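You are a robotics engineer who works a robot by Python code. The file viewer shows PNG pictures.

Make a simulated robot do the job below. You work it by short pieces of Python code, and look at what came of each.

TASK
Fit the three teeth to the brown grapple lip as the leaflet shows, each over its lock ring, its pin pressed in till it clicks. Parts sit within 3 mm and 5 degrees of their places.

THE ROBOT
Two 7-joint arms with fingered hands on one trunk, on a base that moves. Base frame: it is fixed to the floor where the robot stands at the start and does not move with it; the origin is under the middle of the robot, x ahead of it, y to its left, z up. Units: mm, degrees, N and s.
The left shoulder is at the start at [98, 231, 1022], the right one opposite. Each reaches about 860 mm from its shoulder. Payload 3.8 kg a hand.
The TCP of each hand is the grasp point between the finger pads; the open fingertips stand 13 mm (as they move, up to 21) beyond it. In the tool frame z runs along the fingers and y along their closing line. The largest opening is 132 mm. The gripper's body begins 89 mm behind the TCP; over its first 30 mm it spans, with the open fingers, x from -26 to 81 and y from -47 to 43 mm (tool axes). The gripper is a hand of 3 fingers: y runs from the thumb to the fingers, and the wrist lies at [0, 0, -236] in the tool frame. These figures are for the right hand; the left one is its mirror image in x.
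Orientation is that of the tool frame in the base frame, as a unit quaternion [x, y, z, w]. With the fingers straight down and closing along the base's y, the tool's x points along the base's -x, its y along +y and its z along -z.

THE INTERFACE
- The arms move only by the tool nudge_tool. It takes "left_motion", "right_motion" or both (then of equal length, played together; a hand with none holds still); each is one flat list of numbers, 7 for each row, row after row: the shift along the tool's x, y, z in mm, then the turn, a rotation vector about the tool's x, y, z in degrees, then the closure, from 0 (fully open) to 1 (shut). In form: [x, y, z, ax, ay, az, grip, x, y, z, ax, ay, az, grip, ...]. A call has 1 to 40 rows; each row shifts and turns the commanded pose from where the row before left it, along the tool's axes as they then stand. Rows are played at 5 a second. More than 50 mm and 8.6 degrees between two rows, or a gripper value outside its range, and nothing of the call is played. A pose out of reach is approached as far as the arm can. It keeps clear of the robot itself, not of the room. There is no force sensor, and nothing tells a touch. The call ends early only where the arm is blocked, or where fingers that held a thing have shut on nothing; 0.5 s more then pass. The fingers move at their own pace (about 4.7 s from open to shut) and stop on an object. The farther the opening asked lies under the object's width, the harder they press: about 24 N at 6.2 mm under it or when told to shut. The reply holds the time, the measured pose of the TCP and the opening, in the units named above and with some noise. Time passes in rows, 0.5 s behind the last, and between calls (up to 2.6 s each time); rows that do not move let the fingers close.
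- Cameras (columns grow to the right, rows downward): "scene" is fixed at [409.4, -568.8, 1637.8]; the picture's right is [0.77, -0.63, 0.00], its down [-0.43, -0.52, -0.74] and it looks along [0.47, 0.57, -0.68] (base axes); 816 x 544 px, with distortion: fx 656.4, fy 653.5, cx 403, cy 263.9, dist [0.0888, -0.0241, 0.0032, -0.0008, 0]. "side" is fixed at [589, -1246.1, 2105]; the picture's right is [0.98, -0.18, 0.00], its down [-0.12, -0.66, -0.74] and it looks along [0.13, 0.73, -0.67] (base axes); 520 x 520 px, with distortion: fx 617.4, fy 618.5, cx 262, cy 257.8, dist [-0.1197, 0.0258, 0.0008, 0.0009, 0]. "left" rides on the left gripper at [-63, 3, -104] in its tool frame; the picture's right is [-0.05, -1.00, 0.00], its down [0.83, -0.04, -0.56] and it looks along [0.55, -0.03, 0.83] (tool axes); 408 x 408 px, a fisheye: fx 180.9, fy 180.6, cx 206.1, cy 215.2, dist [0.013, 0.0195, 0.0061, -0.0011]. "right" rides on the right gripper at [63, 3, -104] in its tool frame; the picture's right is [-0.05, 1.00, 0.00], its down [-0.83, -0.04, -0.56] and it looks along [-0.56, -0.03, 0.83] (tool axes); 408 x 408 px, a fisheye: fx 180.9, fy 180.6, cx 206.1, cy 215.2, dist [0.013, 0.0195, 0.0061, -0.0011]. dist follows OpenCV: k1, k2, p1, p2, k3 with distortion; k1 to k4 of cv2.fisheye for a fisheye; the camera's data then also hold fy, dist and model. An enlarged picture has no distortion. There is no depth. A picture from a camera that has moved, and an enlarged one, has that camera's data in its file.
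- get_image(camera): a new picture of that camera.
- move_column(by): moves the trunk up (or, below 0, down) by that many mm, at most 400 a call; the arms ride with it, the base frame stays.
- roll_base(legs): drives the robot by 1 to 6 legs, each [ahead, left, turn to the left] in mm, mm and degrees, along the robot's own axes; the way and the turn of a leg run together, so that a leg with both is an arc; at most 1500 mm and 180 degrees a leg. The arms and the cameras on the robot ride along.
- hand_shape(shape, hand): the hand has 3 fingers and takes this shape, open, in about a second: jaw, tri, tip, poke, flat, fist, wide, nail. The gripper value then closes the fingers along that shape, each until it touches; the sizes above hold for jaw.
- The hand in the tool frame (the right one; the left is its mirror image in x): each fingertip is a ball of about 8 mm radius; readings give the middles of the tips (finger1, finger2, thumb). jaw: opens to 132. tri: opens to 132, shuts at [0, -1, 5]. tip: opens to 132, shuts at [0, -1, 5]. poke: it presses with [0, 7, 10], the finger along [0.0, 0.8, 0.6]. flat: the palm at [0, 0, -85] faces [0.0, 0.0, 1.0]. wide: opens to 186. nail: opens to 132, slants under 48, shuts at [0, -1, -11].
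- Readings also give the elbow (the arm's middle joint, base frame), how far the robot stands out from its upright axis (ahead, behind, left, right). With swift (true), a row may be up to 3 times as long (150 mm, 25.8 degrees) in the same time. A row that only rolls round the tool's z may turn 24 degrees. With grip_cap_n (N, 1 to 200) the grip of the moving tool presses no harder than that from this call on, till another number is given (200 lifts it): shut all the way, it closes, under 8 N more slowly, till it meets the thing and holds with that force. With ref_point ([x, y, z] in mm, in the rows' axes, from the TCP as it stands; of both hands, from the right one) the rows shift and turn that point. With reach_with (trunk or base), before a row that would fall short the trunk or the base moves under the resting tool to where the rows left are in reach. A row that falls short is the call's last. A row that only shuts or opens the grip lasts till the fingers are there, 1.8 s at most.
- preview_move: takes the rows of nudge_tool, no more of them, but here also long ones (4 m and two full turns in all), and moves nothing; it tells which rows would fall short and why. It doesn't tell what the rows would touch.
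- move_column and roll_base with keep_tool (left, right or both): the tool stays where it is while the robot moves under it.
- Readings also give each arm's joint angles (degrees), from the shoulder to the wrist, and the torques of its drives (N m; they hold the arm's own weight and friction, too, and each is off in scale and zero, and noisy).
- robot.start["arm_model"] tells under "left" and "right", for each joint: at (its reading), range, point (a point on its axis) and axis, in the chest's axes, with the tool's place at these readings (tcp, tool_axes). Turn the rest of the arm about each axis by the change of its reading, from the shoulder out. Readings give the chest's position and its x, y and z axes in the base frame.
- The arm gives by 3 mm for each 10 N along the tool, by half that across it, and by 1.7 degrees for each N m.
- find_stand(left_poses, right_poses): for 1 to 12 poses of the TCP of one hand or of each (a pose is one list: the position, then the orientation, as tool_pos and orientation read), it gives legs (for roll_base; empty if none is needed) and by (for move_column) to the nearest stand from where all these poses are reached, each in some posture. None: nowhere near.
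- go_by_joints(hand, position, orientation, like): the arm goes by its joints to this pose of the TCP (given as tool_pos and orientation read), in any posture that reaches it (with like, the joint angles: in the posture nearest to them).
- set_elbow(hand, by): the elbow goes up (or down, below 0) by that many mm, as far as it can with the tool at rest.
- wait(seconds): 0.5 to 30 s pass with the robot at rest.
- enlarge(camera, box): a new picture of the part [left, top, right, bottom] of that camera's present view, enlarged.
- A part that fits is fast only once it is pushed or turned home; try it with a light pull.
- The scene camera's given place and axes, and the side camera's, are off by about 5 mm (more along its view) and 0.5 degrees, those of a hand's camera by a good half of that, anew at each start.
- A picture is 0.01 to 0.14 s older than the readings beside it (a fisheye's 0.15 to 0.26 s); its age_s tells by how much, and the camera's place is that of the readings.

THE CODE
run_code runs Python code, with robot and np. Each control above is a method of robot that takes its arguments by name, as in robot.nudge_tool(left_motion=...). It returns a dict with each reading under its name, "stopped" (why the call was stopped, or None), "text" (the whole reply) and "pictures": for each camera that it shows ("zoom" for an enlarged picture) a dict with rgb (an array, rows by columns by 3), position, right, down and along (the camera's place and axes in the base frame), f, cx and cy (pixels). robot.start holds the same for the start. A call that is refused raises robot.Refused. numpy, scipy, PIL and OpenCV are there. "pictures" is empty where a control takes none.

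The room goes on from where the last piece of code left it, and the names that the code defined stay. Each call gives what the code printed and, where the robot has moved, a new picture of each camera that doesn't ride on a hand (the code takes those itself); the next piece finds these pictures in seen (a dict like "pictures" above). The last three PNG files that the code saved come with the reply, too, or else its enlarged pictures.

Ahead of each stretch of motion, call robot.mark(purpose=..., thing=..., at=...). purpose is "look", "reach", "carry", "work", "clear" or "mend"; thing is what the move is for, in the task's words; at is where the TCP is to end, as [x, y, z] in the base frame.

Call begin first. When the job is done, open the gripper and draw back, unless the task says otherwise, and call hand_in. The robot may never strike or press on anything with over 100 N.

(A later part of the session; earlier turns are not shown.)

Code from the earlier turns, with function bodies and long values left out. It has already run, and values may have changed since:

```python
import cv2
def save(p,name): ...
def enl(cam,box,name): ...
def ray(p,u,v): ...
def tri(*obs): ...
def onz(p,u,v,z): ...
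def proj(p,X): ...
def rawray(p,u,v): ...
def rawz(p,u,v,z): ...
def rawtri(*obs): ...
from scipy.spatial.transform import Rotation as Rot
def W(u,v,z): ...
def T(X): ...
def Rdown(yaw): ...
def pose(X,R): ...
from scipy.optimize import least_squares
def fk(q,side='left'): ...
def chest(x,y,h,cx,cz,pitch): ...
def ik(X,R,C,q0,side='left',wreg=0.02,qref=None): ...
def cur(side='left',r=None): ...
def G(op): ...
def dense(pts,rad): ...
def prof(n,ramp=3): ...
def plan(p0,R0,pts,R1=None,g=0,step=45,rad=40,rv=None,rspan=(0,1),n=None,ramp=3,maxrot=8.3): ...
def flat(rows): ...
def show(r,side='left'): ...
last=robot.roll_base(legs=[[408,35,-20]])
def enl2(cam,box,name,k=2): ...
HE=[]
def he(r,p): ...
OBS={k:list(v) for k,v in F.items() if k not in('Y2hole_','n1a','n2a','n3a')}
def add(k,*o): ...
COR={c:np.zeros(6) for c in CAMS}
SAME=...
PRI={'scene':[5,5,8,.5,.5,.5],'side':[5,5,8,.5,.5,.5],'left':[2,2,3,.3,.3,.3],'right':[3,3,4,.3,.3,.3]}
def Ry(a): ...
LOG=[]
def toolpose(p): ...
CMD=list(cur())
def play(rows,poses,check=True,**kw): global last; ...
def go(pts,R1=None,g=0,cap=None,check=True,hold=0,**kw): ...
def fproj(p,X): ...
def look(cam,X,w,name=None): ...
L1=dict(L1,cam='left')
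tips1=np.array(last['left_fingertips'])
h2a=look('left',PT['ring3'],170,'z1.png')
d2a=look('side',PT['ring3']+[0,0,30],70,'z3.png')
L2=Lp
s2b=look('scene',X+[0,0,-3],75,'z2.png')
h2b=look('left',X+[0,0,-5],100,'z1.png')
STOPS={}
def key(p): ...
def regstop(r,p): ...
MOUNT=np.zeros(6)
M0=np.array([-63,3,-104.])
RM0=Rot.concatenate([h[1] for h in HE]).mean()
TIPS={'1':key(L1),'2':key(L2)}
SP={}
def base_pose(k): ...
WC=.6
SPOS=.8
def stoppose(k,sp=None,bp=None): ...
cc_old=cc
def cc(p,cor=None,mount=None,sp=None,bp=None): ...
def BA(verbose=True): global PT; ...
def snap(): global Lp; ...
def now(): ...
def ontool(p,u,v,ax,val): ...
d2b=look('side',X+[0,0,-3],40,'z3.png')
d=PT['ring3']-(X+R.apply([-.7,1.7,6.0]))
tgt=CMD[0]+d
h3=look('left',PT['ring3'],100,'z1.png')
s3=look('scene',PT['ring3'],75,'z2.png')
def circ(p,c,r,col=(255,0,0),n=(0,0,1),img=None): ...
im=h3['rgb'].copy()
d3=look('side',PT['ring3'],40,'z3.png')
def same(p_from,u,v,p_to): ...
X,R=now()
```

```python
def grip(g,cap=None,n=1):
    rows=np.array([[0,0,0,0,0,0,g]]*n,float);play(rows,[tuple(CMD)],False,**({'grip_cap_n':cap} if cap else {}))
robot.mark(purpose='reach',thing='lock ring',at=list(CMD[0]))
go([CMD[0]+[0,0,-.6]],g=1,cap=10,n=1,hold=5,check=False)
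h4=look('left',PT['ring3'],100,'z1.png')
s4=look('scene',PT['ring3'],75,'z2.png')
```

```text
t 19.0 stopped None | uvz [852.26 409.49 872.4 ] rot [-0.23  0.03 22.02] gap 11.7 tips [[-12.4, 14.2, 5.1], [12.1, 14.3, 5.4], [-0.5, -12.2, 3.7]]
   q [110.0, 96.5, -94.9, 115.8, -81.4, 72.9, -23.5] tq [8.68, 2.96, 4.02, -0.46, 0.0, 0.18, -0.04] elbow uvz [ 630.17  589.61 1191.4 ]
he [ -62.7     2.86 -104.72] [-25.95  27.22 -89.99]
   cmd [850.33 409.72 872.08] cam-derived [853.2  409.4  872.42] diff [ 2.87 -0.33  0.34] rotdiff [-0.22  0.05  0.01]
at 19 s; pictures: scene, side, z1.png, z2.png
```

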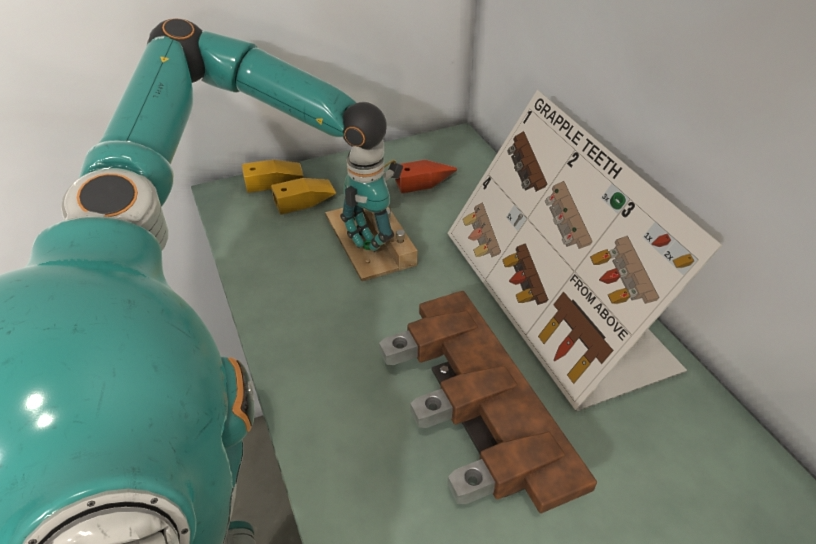

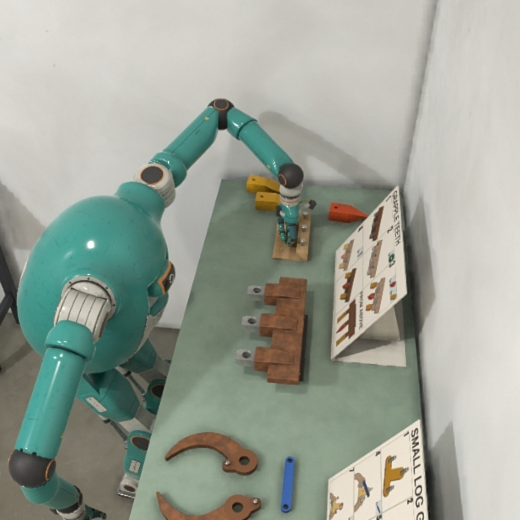

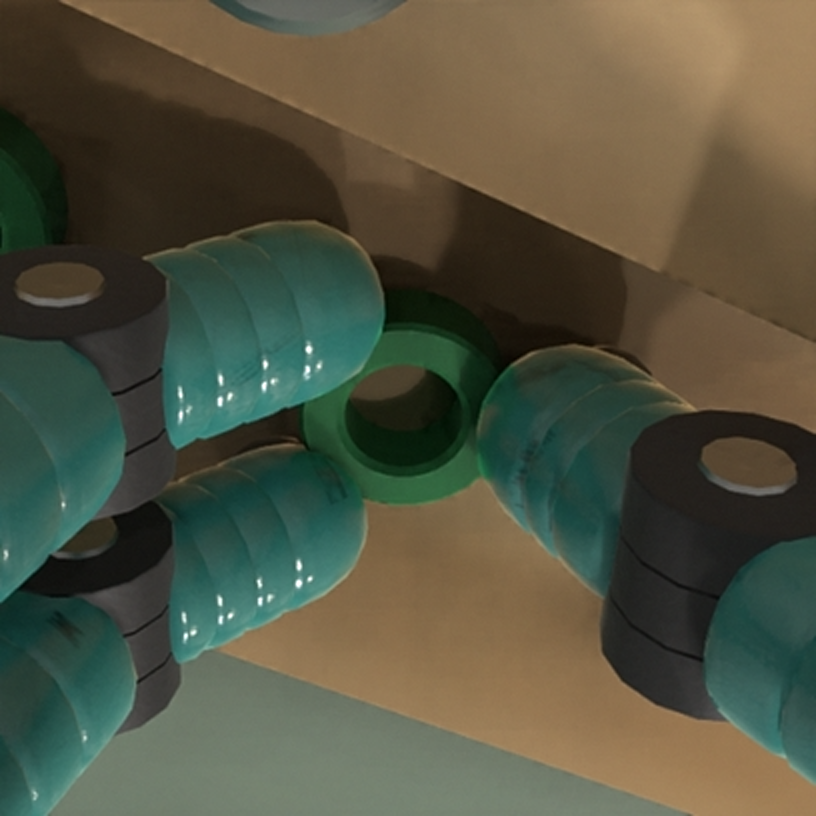

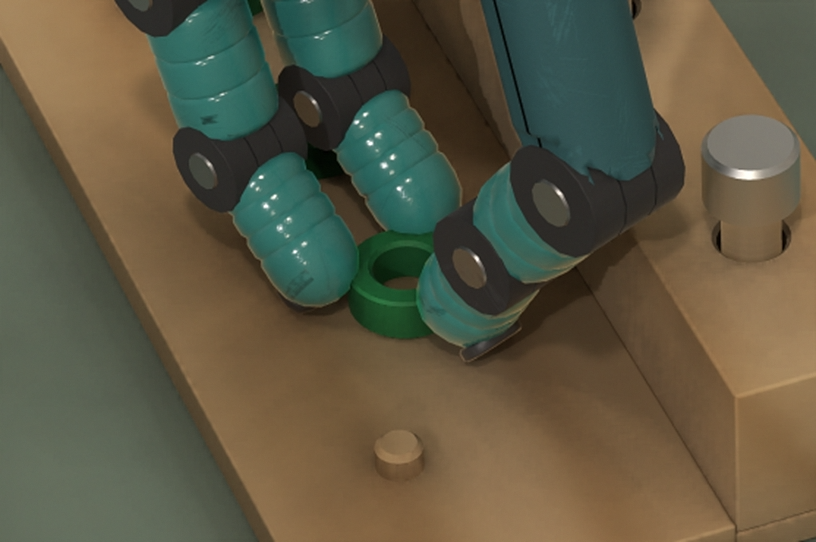

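```python
robot.mark(purpose='carry',thing='lock ring',at=list(PT['hole3']+[0,0,14]))
go([CMD[0]+[0,0,20]],g=1,step=8,ramp=2)
X,R=now()
h5=look('left',X+R.apply([-1,2.5,6.5]),100,'z1.png')
s5=look('scene',X+R.apply([-1,2.5,6.5]),75,'z2.png')
print(same(h4,404,417,h5)[1:])
```

```text
t 20.3 stopped None | uvz [850.8  410.21 892.6 ] rot [-0.23  0.03 22.02] gap 6.7 tips [[-12.2, 9.9, 3.8], [12.1, 9.6, 4.7], [-0.5, -8.7, 2.7]]
   q [111.7, 97.4, -93.2, 115.9, -79.6, 76.0, -23.9] tq [10.02, 3.1, 5.18, -0.39, 0.1, 0.07, 0.0] elbow uvz [ 623.28  589.98 1194.9 ]
he [ -62.65    2.36 -104.82] [-26.    27.27 -90.06]
   cmd [850.33 409.72 892.08] cam-derived [851.63 409.65 892.76] diff [ 1.3  -0.07  0.68] rotdiff [-0.21  0.09  0.08]
(395.20588404961063, 425.889414479377)
at 20 s; pictures: scene, side, z1.png, z2.png
```

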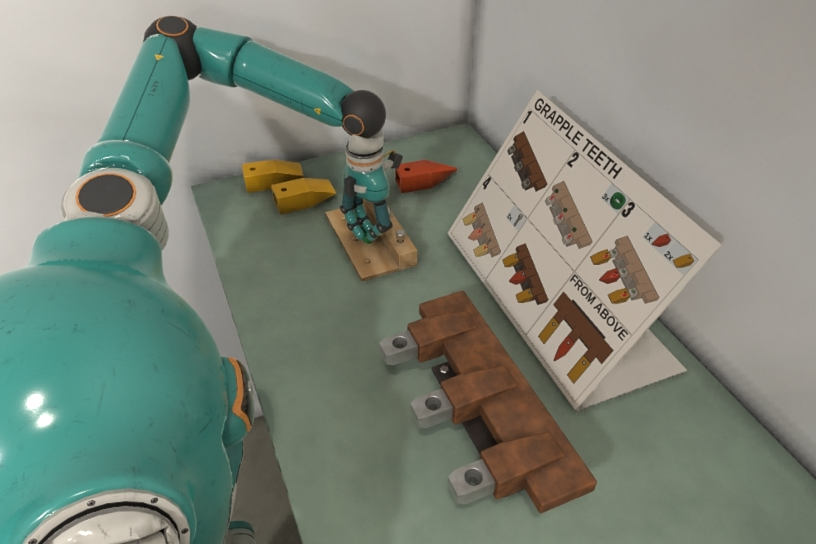

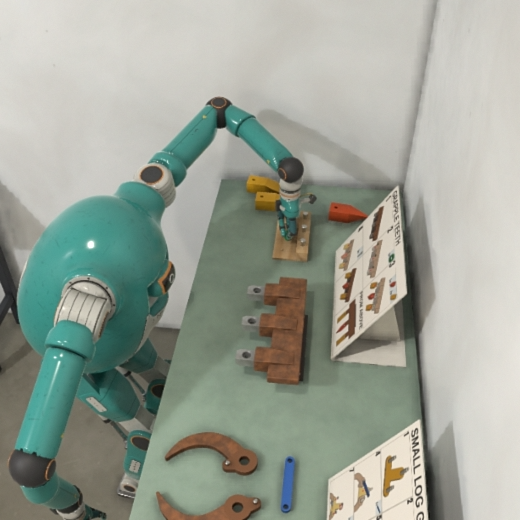

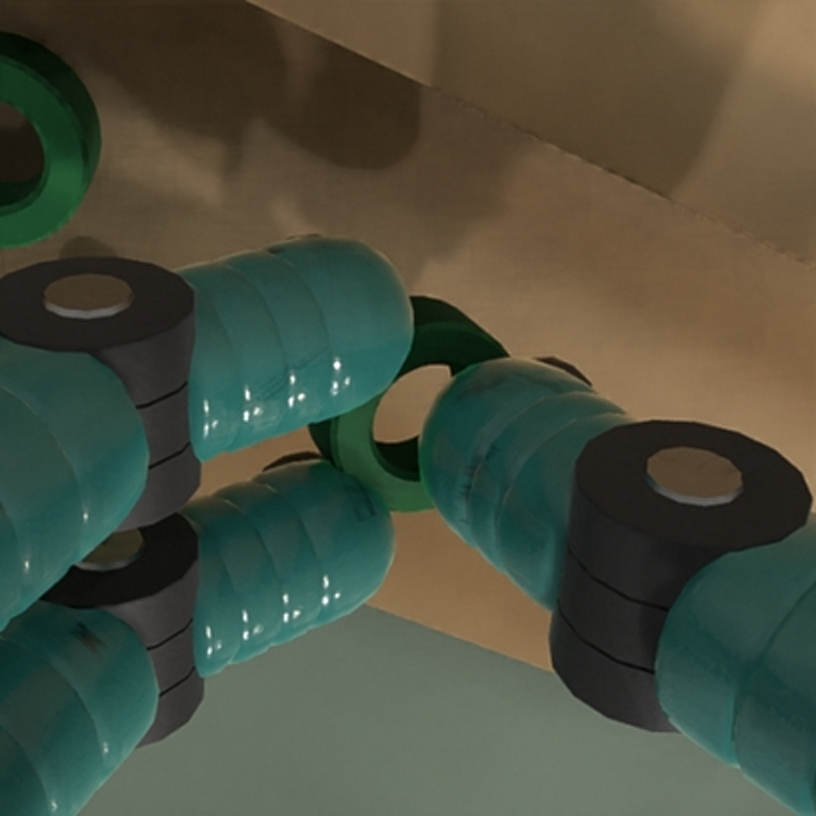

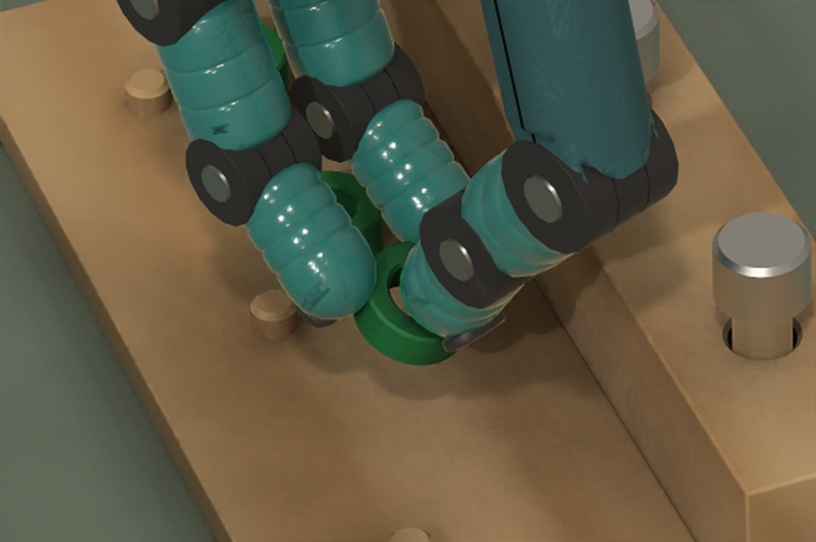

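```python
Lq=robot.get_image(camera='left')['pictures']['left'];print(Lq['position'],Lp['position'])
h5b=look('left',X+R.apply([-1,2.5,6.5]),100,'z1.png')
s5b=look('scene',X+R.apply([-1,2.5,6.5]),50,'z2.png')
d5b=look('side',X+R.apply([-1,2.5,6.5]),30,'z3.png')
```

```text
[994.1 162.2 997.4] [994.1 162.2 997.4]
at 20 s; pictures: z1.png, z2.png, z3.png
```

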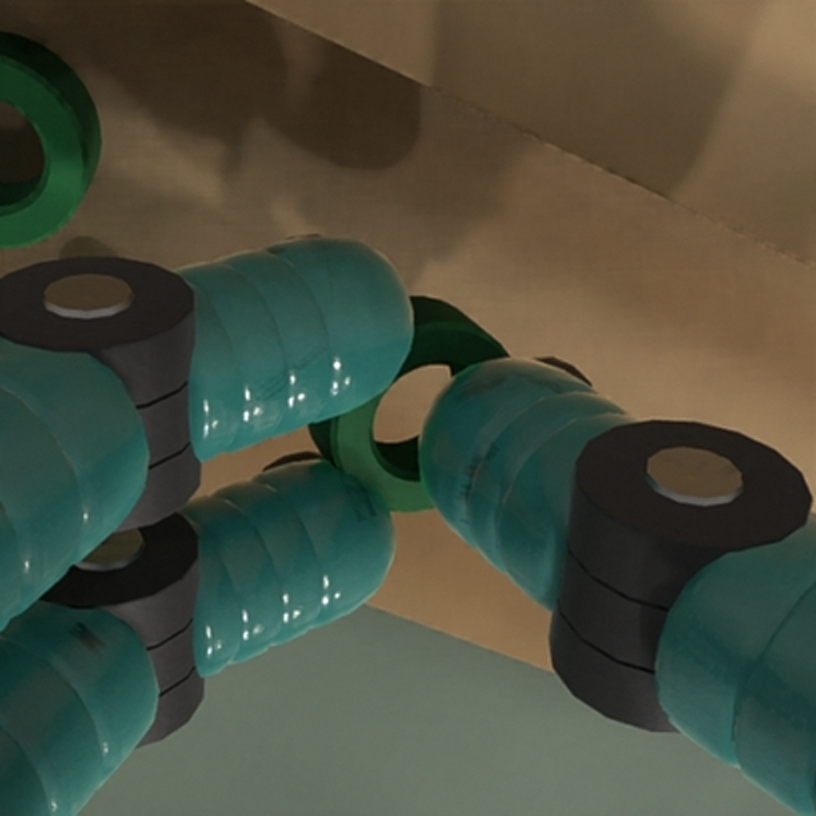

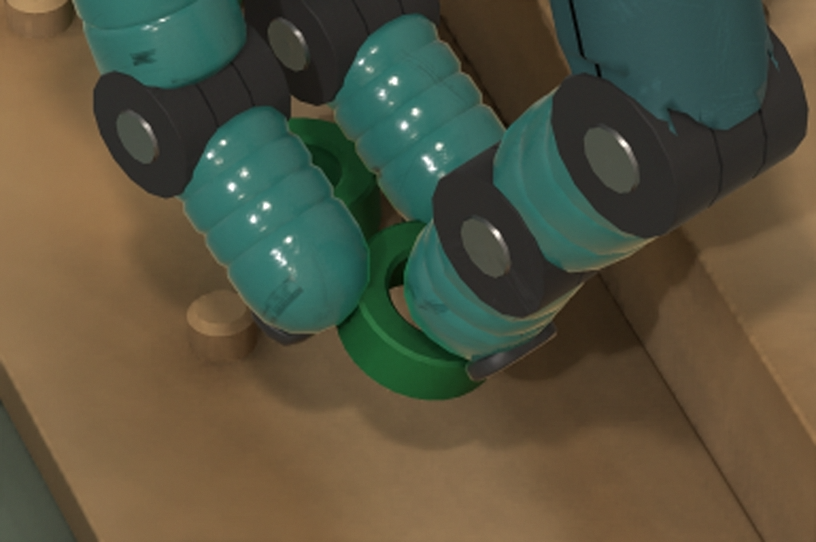

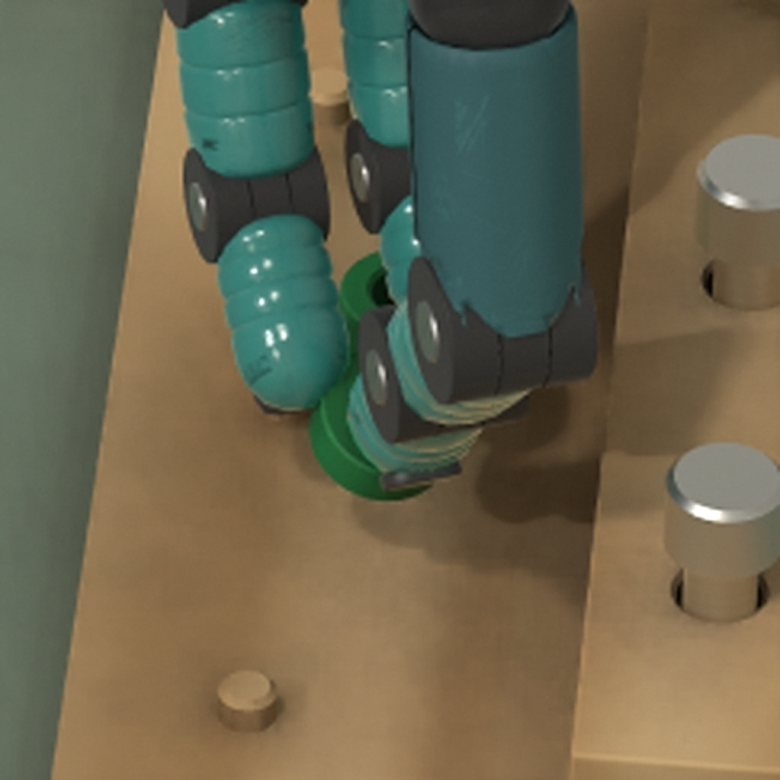

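```python
robot.mark(purpose='mend',thing='lock ring',at=list(CMD[0]+[0,0,-14]))
rows,ps=plan(CMD[0],CMD[1],[CMD[0]+[0,0,-14]],g=1,step=7,ramp=2)
rows=np.vstack([rows,[0,0,0,0,0,0,1],[0,0,0,0,0,0,G(30)]]);play(rows,ps,False)
X,R=now()
h6=look('left',PT['ring3'],100,'z1.png')
s6b=look('scene',PT['ring3'],75,'z2.png')
```

```text
t 22.1 stopped None | uvz [852.   409.31 877.4 ] rot [-0.23  0.03 22.02] gap 30.9 tips [[-11.5, 23.2, 5.4], [12.7, 23.0, 5.1], [0.5, -23.6, 3.4]]
   q [109.9, 96.8, -93.8, 115.9, -81.0, 74.0, -23.5] tq [9.8, 3.3, 5.1, -0.45, 0.05, -0.03, -0.03] elbow uvz [ 627.03  590.36 1193.1 ]
he [ -62.31    1.99 -104.82] [-26.05  27.14 -89.95]
   cmd [850.33 409.72 878.08] cam-derived [852.52 408.7  877.49] diff [ 2.2  -1.03 -0.59] rotdiff [-0.14  0.05 -0.06]
at 22 s; pictures: scene, side, z1.png, z2.png
```

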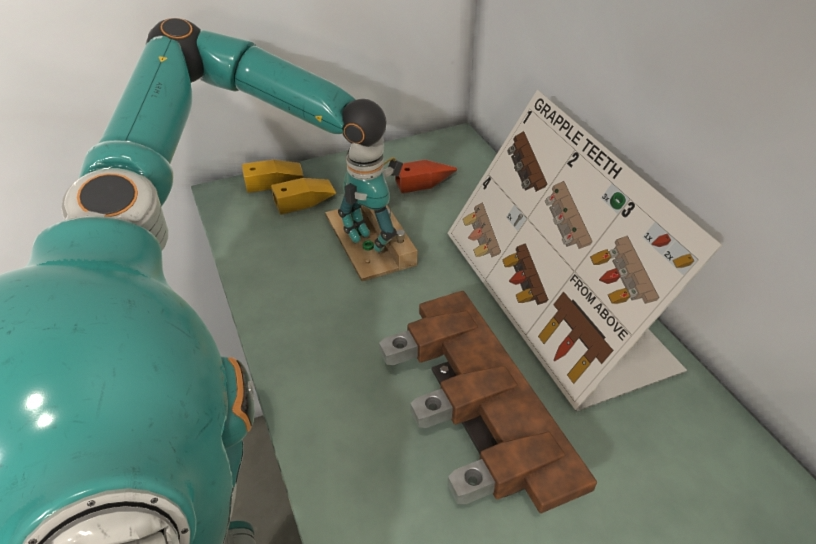

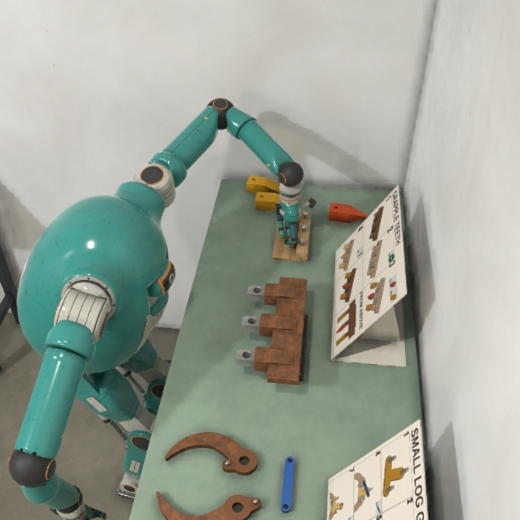

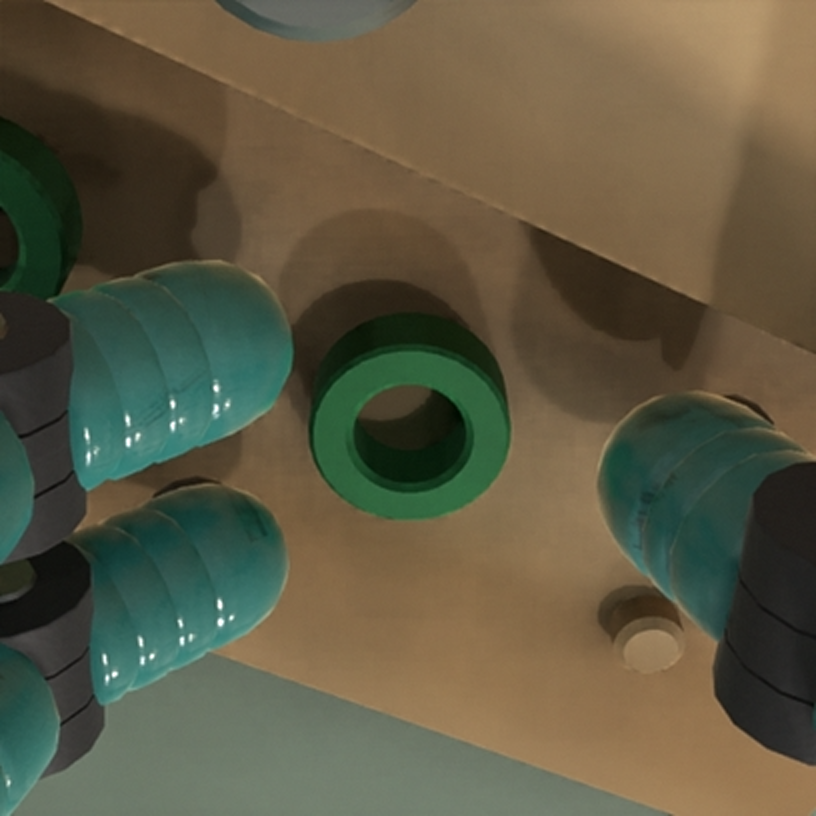

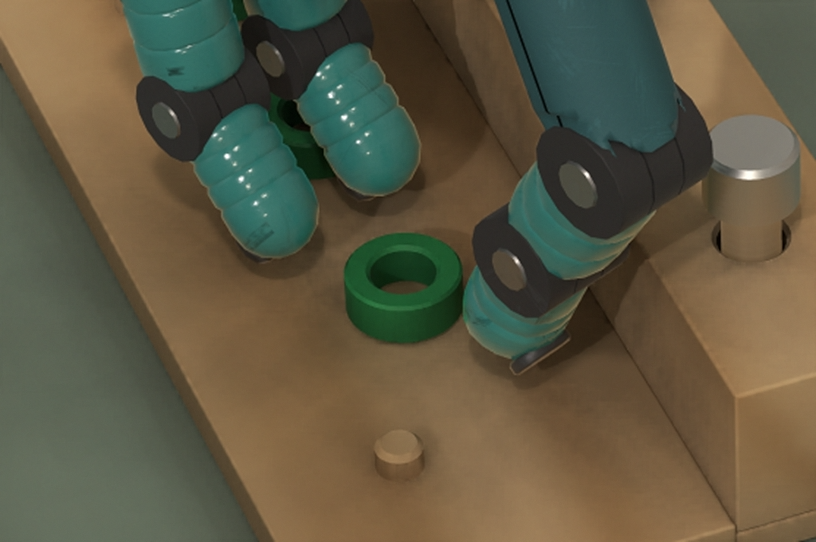

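```python
def crop(p,c,w=110,k=4,gam=1):
    x,y=int(c[0]),int(c[1]);im=cv2.getRectSubPix(p['rgb'],(w,w),(x,y));im=(255*(im/255.)**gam).astype(np.uint8)
    return cv2.resize(im,None,fx=k,fy=k,interpolation=cv2.INTER_CUBIC)
save(np.vstack([np.hstack([crop(s3,(270,250),gam=.7),crop(s4,(310,275),gam=.7),crop(s6b,(270,230),gam=.7)]),np.hstack([crop(d3,(280,330),gam=.7),crop(d2b,(285,330),gam=.7),crop(s2b,(270,270),gam=.7)])]),'z1.png')
for r_,p_,c_ in LOG: print(T(toolpose(p_)[0]),T(np.array(r_['left_tool_pos']))) if False else None
```

```text
Traceback (most recent call last):
  File "code29", line 6, in <module>
    for r_,p_,c_ in LOG: print(T(toolpose(p_)[0]),T(np.array(r_['left_tool_pos']))) if False else None
        ^^^^^^^^
ValueError: not enough values to unpack (expected 3, got 2)
at 22 s; pictures: z1.png
```

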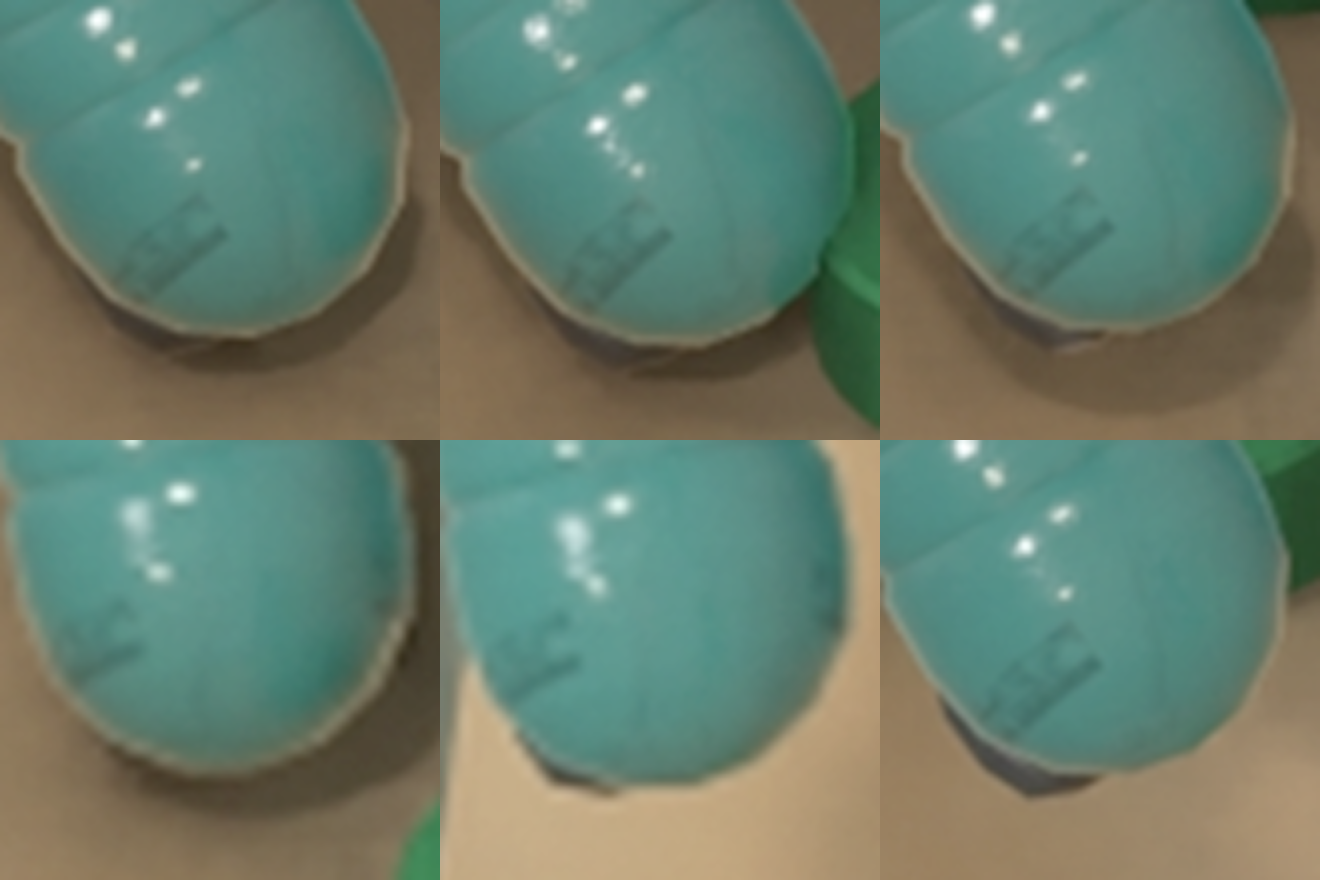

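```python
def ontoolk(k,p,u,v,ax,val):
    X,R=stoppose(k);o,d=ray(cc(p),u,v);o=R.inv().apply(o-X);d=R.inv().apply(d);return o+d*(val-o[ax])/d[ax]
k2=key(L2)
for xx in (14,15,16): print(xx,ontoolk(k2,s2b,253,304,0,xx),ontoolk(k2,d2b,258,360,0,xx))
for xx in (5,6,7): print(xx,ontoolk(k2,h2b,160,382,0,xx),ontoolk(k2,h2b,110,396,0,xx))
X,R=now()
a=onz(cc(s6b),403,271,PT['ring3'][2]);b=onz(cc(h6),410.5,436,PT['ring3'][2]);print(T(a),T(b),R.inv().apply(a-X),R.inv().apply(b-X))
print(T(onz(cc(h6),649,649,PT['peg3'][2])),T(PT['peg3']))
print(np.array([h[0] for h in HE]))
```

```text
14 [14.   24.01 13.67] [14.   24.57 14.06]
15 [15.   22.78 12.38] [15.   21.53 11.46]
16 [16.   21.54 11.09] [16.   18.5   8.86]
5 [ 5.   24.39 10.32] [ 5.   28.78  7.34]
6 [ 6.   24.64 11.98] [ 6.   29.09  8.96]
7 [ 7.   24.9  13.63] [ 7.   29.41 10.57]
[851.6  411.82 866.23] [851.38 411.38 866.23] [-0.42  2.97 11.22] [-0.06  2.64 11.22]
[836.17 374.9  862.9 ] [836.75 375.73 862.9 ]
[[ -59.8     3.46 -106.12]
 [ -62.22    2.91 -105.82]
 [ -61.47    4.7  -102.52]
 [ -62.58    2.76 -104.65]
 [ -62.7     2.86 -104.72]
 [ -62.65    2.36 -104.82]
 [ -62.31    1.99 -104.82]]
at 22 s; pictures: none, as the robot has not moved
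```

```python
def Rring(a): return Ry(a)*Rot.from_euler('x',-2.5,degrees=True)
tgt=CMD[0]+R.apply([.4,.8,0])+[0,0,-7.0]
robot.mark(purpose='mend',thing='lock ring',at=list(tgt))
go([tgt],Rring(22),g=G(30),n=3,ramp=2)
grip(1,cap=5,n=1)
h7=look('left',PT['ring3'],100,'z1.png')
s7=look('scene',PT['ring3'],75,'z2.png')
```

```text
t 23.2 stopped None | uvz [852.06 409.12 873.  ] rot [ 2.05 -0.3  22.01] gap 31.5 tips [[-11.5, 23.2, 5.4], [12.7, 23.0, 5.1], [0.5, -23.6, 3.4]]
   q [109.7, 95.1, -94.0, 115.6, -82.4, 75.3, -21.9] tq [8.09, 2.38, 3.95, -0.34, -0.12, 0.02, -0.01] elbow uvz [ 634.47  585.25 1192.  ]
he [ -62.44    2.25 -104.28] [-25.97  27.26 -90.  ]
   cmd [849.66 410.32 871.08] cam-derived [852.59 408.61 872.6 ] diff [ 2.93 -1.71  1.52] rotdiff [-0.44 -0.08  0.02]
t 24.7 stopped None | uvz [851.82 407.8  872.3 ] rot [ 2.05 -0.3  22.01] gap 10.7 tips [[-12.2, 10.8, 4.7], [11.9, 14.2, 4.9], [-0.1, -15.1, 3.0]]
   q [109.7, 95.0, -94.0, 115.6, -82.4, 75.3, -21.8] tq [7.86, 2.78, 3.24, -0.49, -0.12, 0.52, -0.02] elbow uvz [ 636.95  583.58 1190.6 ]
he [ -62.68    3.79 -105.72] [-25.75  27.29 -89.93]
   cmd [849.66 410.32 871.08] cam-derived [852.26 408.49 873.17] diff [ 2.6  -1.82  2.09] rotdiff [-0.58 -0.2  -0.01]
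at 25 s; pictures: scene, side, z1.png, z2.png
```

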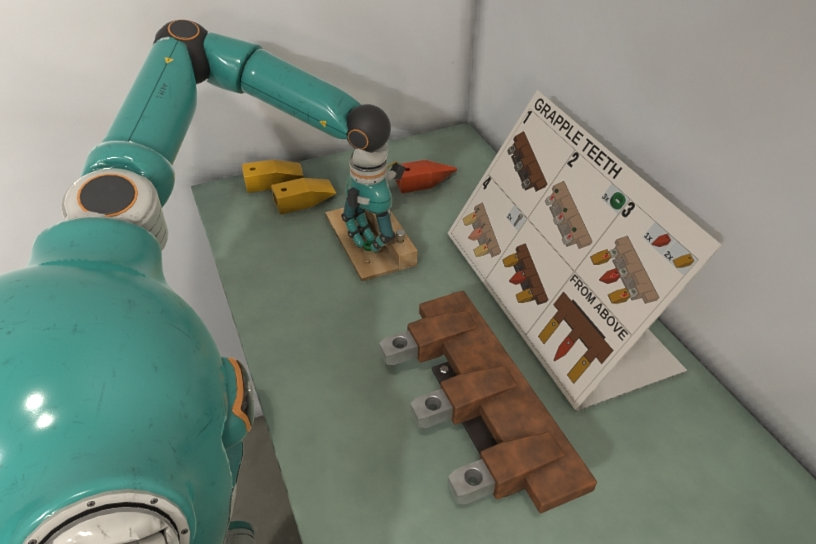

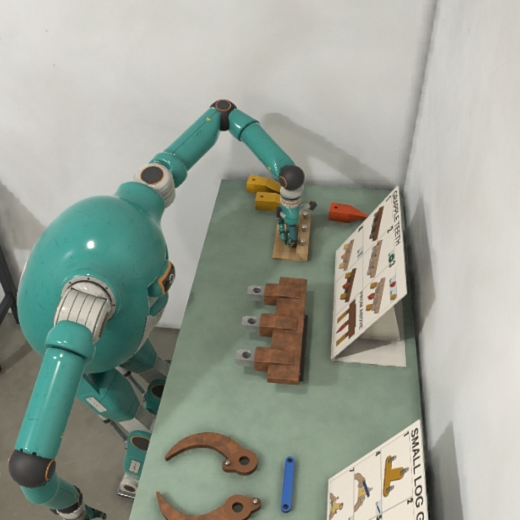

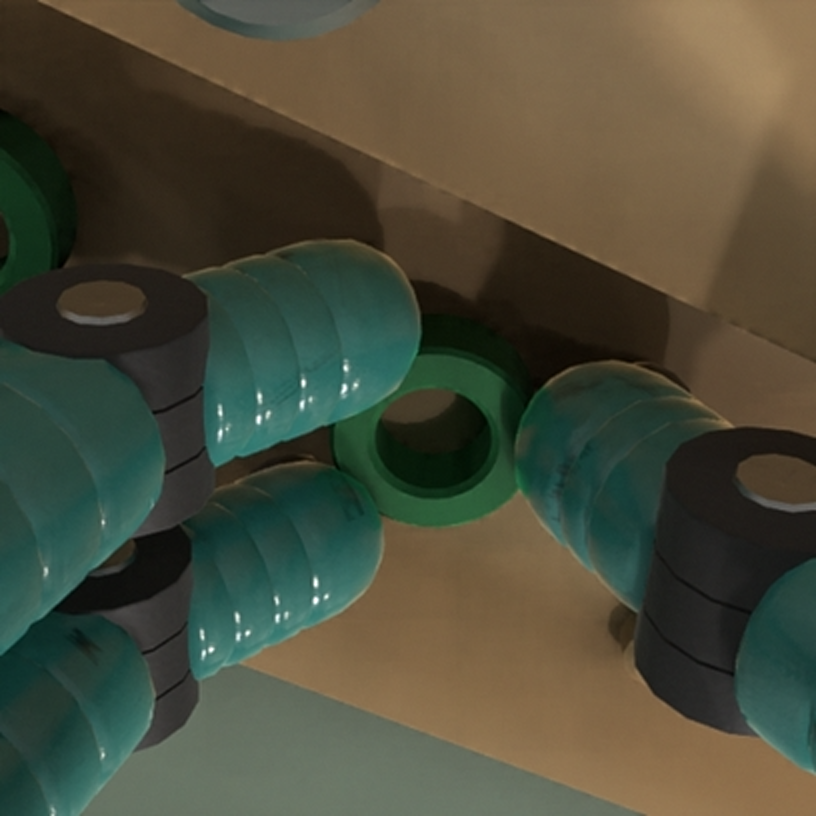

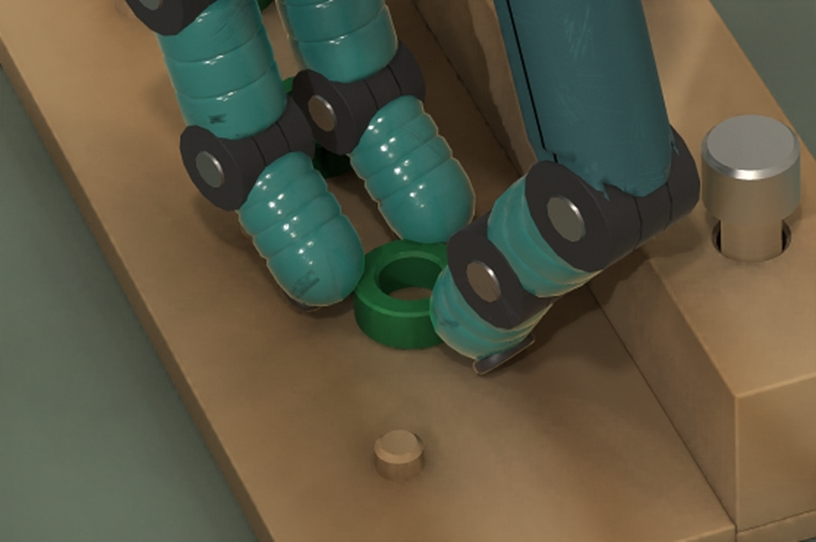

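```python
robot.mark(purpose='carry',thing='lock ring',at=list(PT['hole3']+[0,0,14]))
go([CMD[0]+[0,0,18]],g=1,step=8,ramp=2)
X,R=now()
h8=look('left',X+R.apply([-1,2.5,6.5]),100,'z1.png')
s8=look('scene',X+R.apply([-1,2.5,6.5]),60,'z2.png')
print(same(h7,435,440,h8)[1:])
```

```text
t 26.0 stopped stopped in row 4 (left hand): the held thing left the tool; the commanded pose is now the measured one | uvz [852.11 410.7  889.8 ] rot [ 2.18 -0.2  21.9 ] gap 0.0 tips [[-12.2, 5.4, 5.2], [12.3, 6.0, 6.2], [-0.7, -6.9, 3.6]]
   q [111.0, 95.8, -92.6, 115.5, -80.9, 78.0, -22.4] tq [10.03, 2.39, 5.11, -0.7, 0.05, -0.03, -0.08] elbow uvz [ 629.82  586.17 1190.  ]
he [ -60.89    2.12 -104.21] [-25.98  27.28 -90.16]
   cmd [849.66 410.32 889.08] cam-derived [851.31 409.44 889.28] diff [ 1.65 -0.88  0.2 ] rotdiff [-0.28  0.05  0.06]
(417.8202370627349, 431.11662330153223)
at 26 s; pictures: scene, side, z1.png, z2.png
```

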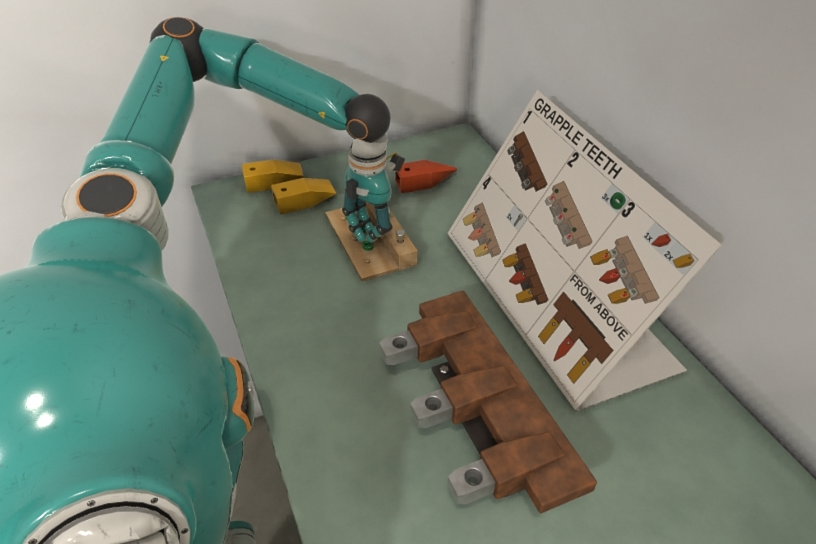

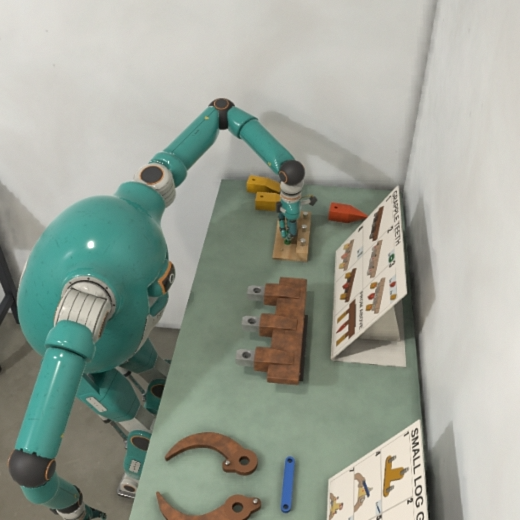

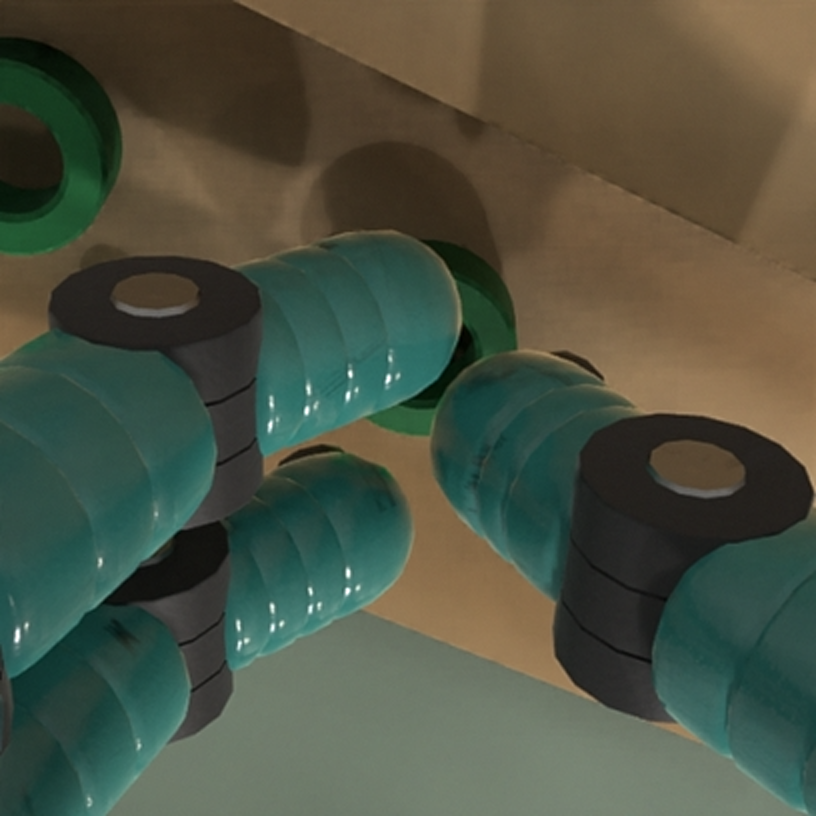

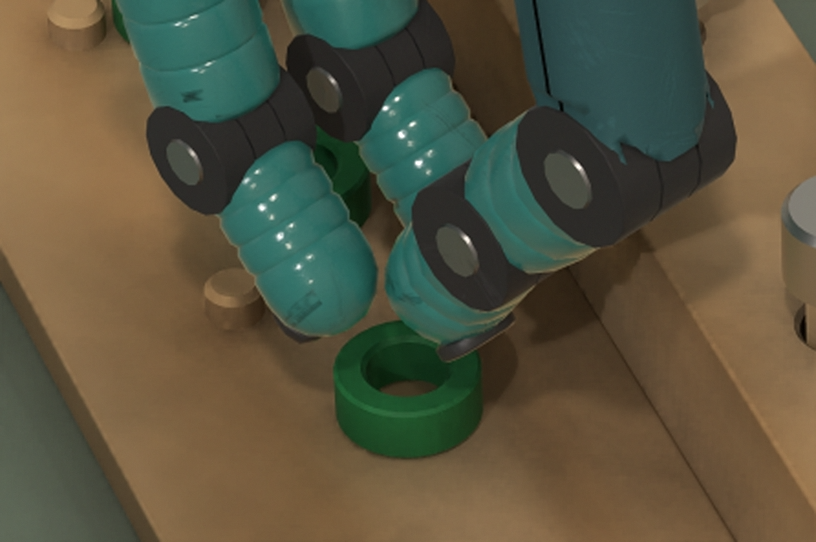

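```python
X,R=now();CMD[:]=[X,R]
tgt=W(852,410,932)
robot.mark(purpose='mend',thing='lock ring',at=list(tgt))
go([tgt],Ry(22),g=G(32),step=20,ramp=2)
last=robot.hand_shape(shape='nail',hand='left');show(last)
rows=np.array([[0,0,0,0,0,0,G(32)]]*1,float);play(rows,[tuple(CMD)],False)
```

```text
t 27.3 stopped None | uvz [850.53 410.75 932.4 ] rot [ 0.33 -0.16 22.02] gap 31.9 tips [[-11.6, 24.2, 5.7], [12.1, 23.6, 5.7], [0.3, -24.9, 4.5]]
   q [114.0, 98.5, -88.9, 115.0, -76.6, 82.4, -24.6] tq [9.86, 1.74, 5.37, -1.07, 0.1, 0.06, 0.01] elbow uvz [ 618.17  592.13 1201.8 ]
he [ -63.09    3.18 -104.54] [-25.93  27.34 -90.04]
   cmd [852. 410. 932.] cam-derived [851.32 411.16 932.28] diff [-0.68  1.16  0.28] rotdiff [ 0.29 -0.03  0.07]
t 28.2 stopped None | uvz [850.59 410.56 932.3 ] rot [ 0.33 -0.16 22.02] gap 131.6 tips [[-12.5, 73.1, 6.2], [11.6, 73.0, 6.0], [-0.4, -74.1, 4.4]]
   q [114.0, 98.5, -88.9, 114.9, -76.6, 82.5, -24.6] tq [9.43, 1.98, 5.2, -0.84, 0.03, -0.03, -0.03] elbow uvz [ 618.17  592.13 1201.8 ]
t 30.5 stopped None | uvz [850.56 410.66 932.3 ] rot [ 0.33 -0.16 22.02] gap 33.9 tips [[-11.8, 24.5, -10.7], [12.0, 24.2, -11.0], [-0.1, -27.3, -10.9]]
   q [114.0, 98.5, -88.9, 114.9, -76.6, 82.4, -24.6] tq [9.38, 2.18, 5.23, -0.82, 0.04, -0.03, -0.04] elbow uvz [ 618.17  592.13 1201.8 ]
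he [ -63.19    3.17 -104.44] [-25.96  27.32 -90.05]
   cmd [852. 410. 932.] cam-derived [851.33 411.1  932.11] diff [-0.67  1.1   0.11] rotdiff [ 0.33 -0.02  0.07]
at 30 s; pictures: scene, side
```

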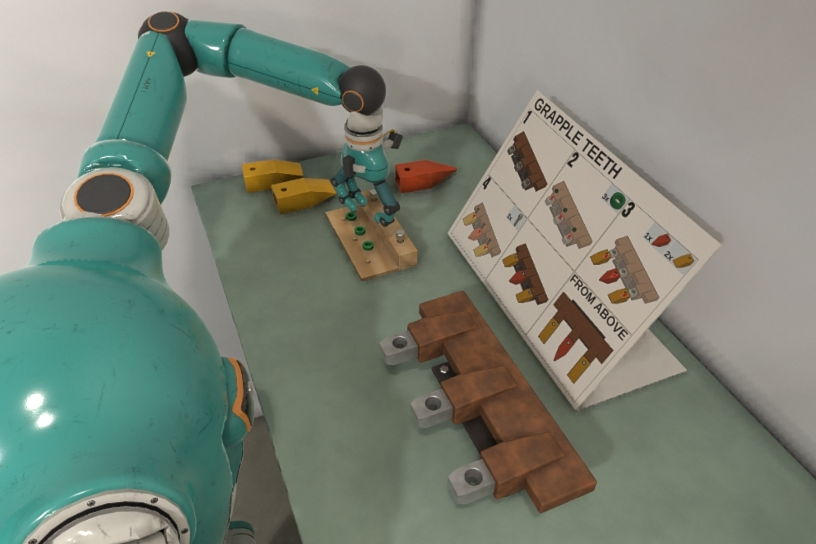

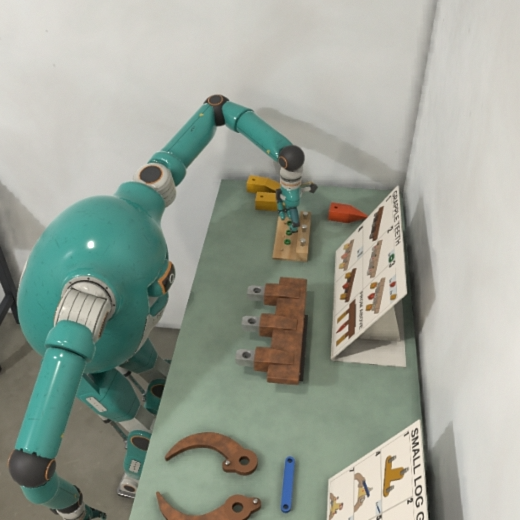

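```python
X,R=now()
h9=look('left',X+R.apply([-8,0,-10]),240,'z1.png')
s9=look('scene',X+R.apply([0,0,0]),120,'z2.png')
d9=look('side',X+R.apply([0,0,0]),56,'z3.png')
```

```text
at 30 s; pictures: z1.png, z2.png, z3.png
```

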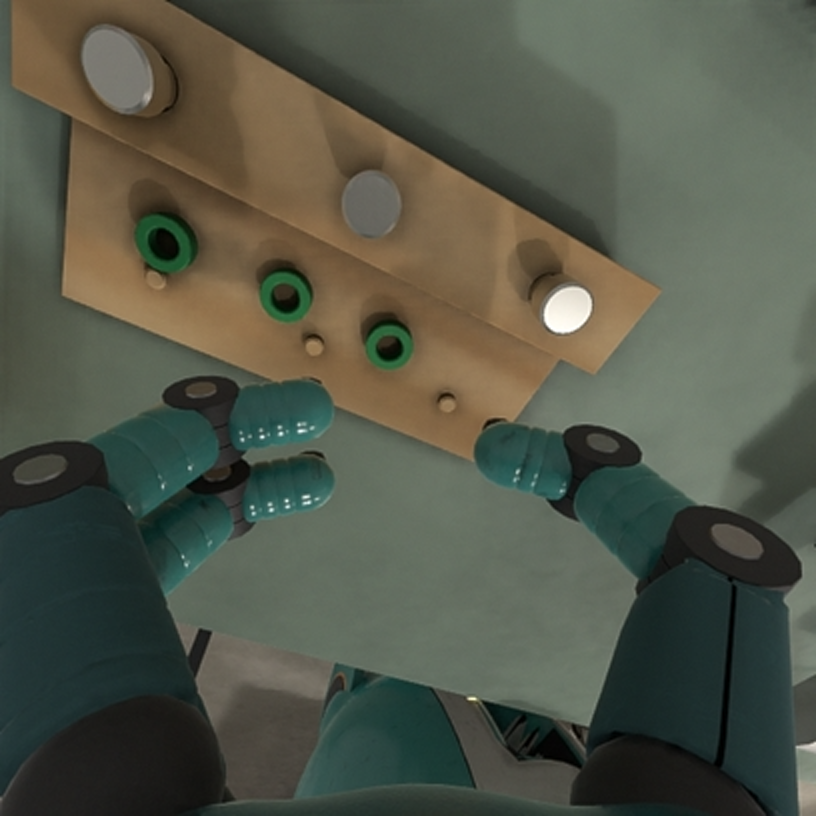

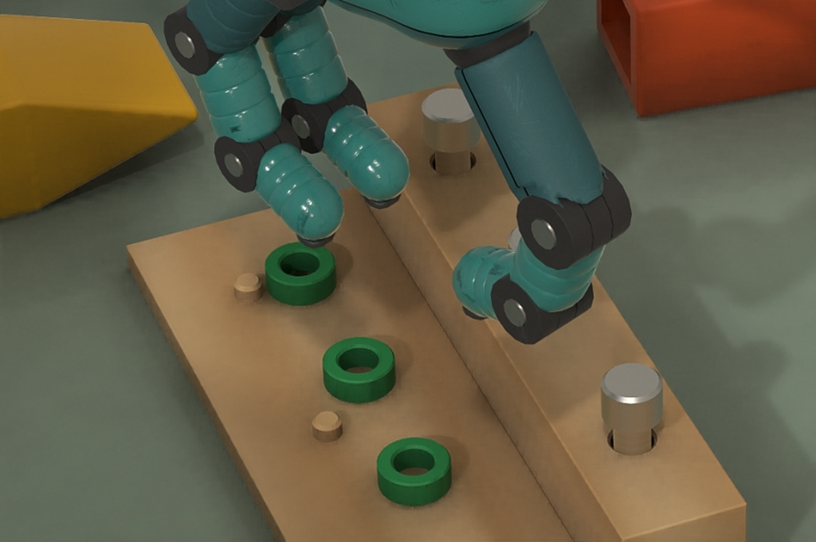

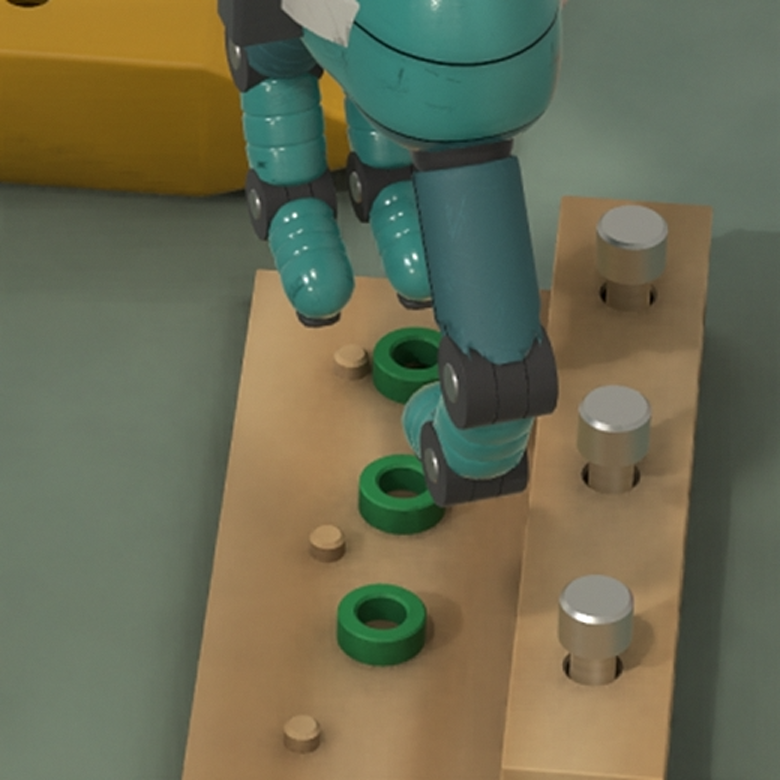

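```python
X,R=now()
def tt(*o):
    x,e=tri(*[(cc(p),u,v) for p,u,v in o]);X,R=now();return R.inv().apply(x-X),e
print('B dist hub',tt((s9,233,165),(d9,255,206)),ontool(s9,233,165,0,20),ontool(h9,201,390,0,-22))
print('T dist hub',tt((s9,515,314),(d9,431,466)),ontool(s9,515,314,0,10.5),ontool(h9,602,442,0,-11))
print('T mid hub',tt((s9,542,233),(d9,451,381)),ontool(s9,542,233,0,11.5),ontool(h9,738,540,0,-12))
print('F mid hub',ontool(s9,185,43,0,21),ontool(h9,40,467,0,-23))
print('balls',tt((h9,304,409),(s9,383,175)),tt((h9,308,484),(s9,317,214),(d9,321,287)),tt((h9,505,454),(s9,482,276)))
h9b=look('left',X+R.apply([0,0,-10]),130,'z1.png')
s9b=look('scene',X+R.apply([0,0,-10]),70,'z2.png')
add_r=tri((cc(s9),414,463),(cc(d9),381.5,613),(cc(h9),389,347));print(T(add_r[0]),add_r[1])
for n,o in dict(peg1=[(s9,247,280),(d9,351,356),(h9,155,279)],peg2=[(s9,327,421),(d9,327,537),(h9,314,346)]).items():
    PT[n]=tri(*[(cc(p),u,v) for p,u,v in o])[0];OBS[n]=o;print(n,T(PT[n]))
```

```text
B dist hub (array([ 17.32,  44.97, -18.5 ]), [0.14, 0.14]) [ 20.    41.65 -21.91] [-22.    43.59 -23.1 ]
T dist hub (array([  7.52, -49.23, -18.05]), [0.06, 0.06]) [ 10.5  -52.42 -21.54] [-11.   -48.81 -19.83]
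T mid hub (array([  7.91, -59.85, -49.64]), [0.09, 0.09]) [ 11.5  -63.65 -53.65] [-12.   -59.27 -52.28]
F mid hub [ 21.    55.89 -53.38] [-23.    57.7  -52.92]
balls (array([-12.83,  22.81, -11.76]), [1.2, 1.2]) (array([ 10.01,  22.41, -12.13]), [1.87, 1.03, 0.97]) (array([ -1.43, -28.43, -13.02]), [0.39, 0.39])
[850.85 411.74 866.1 ] [0.56, 0.42, 0.9]
peg1 [836.73 505.13 863.99]
peg2 [836.61 440.23 863.16]
at 30 s; pictures: z1.png, z2.png
```

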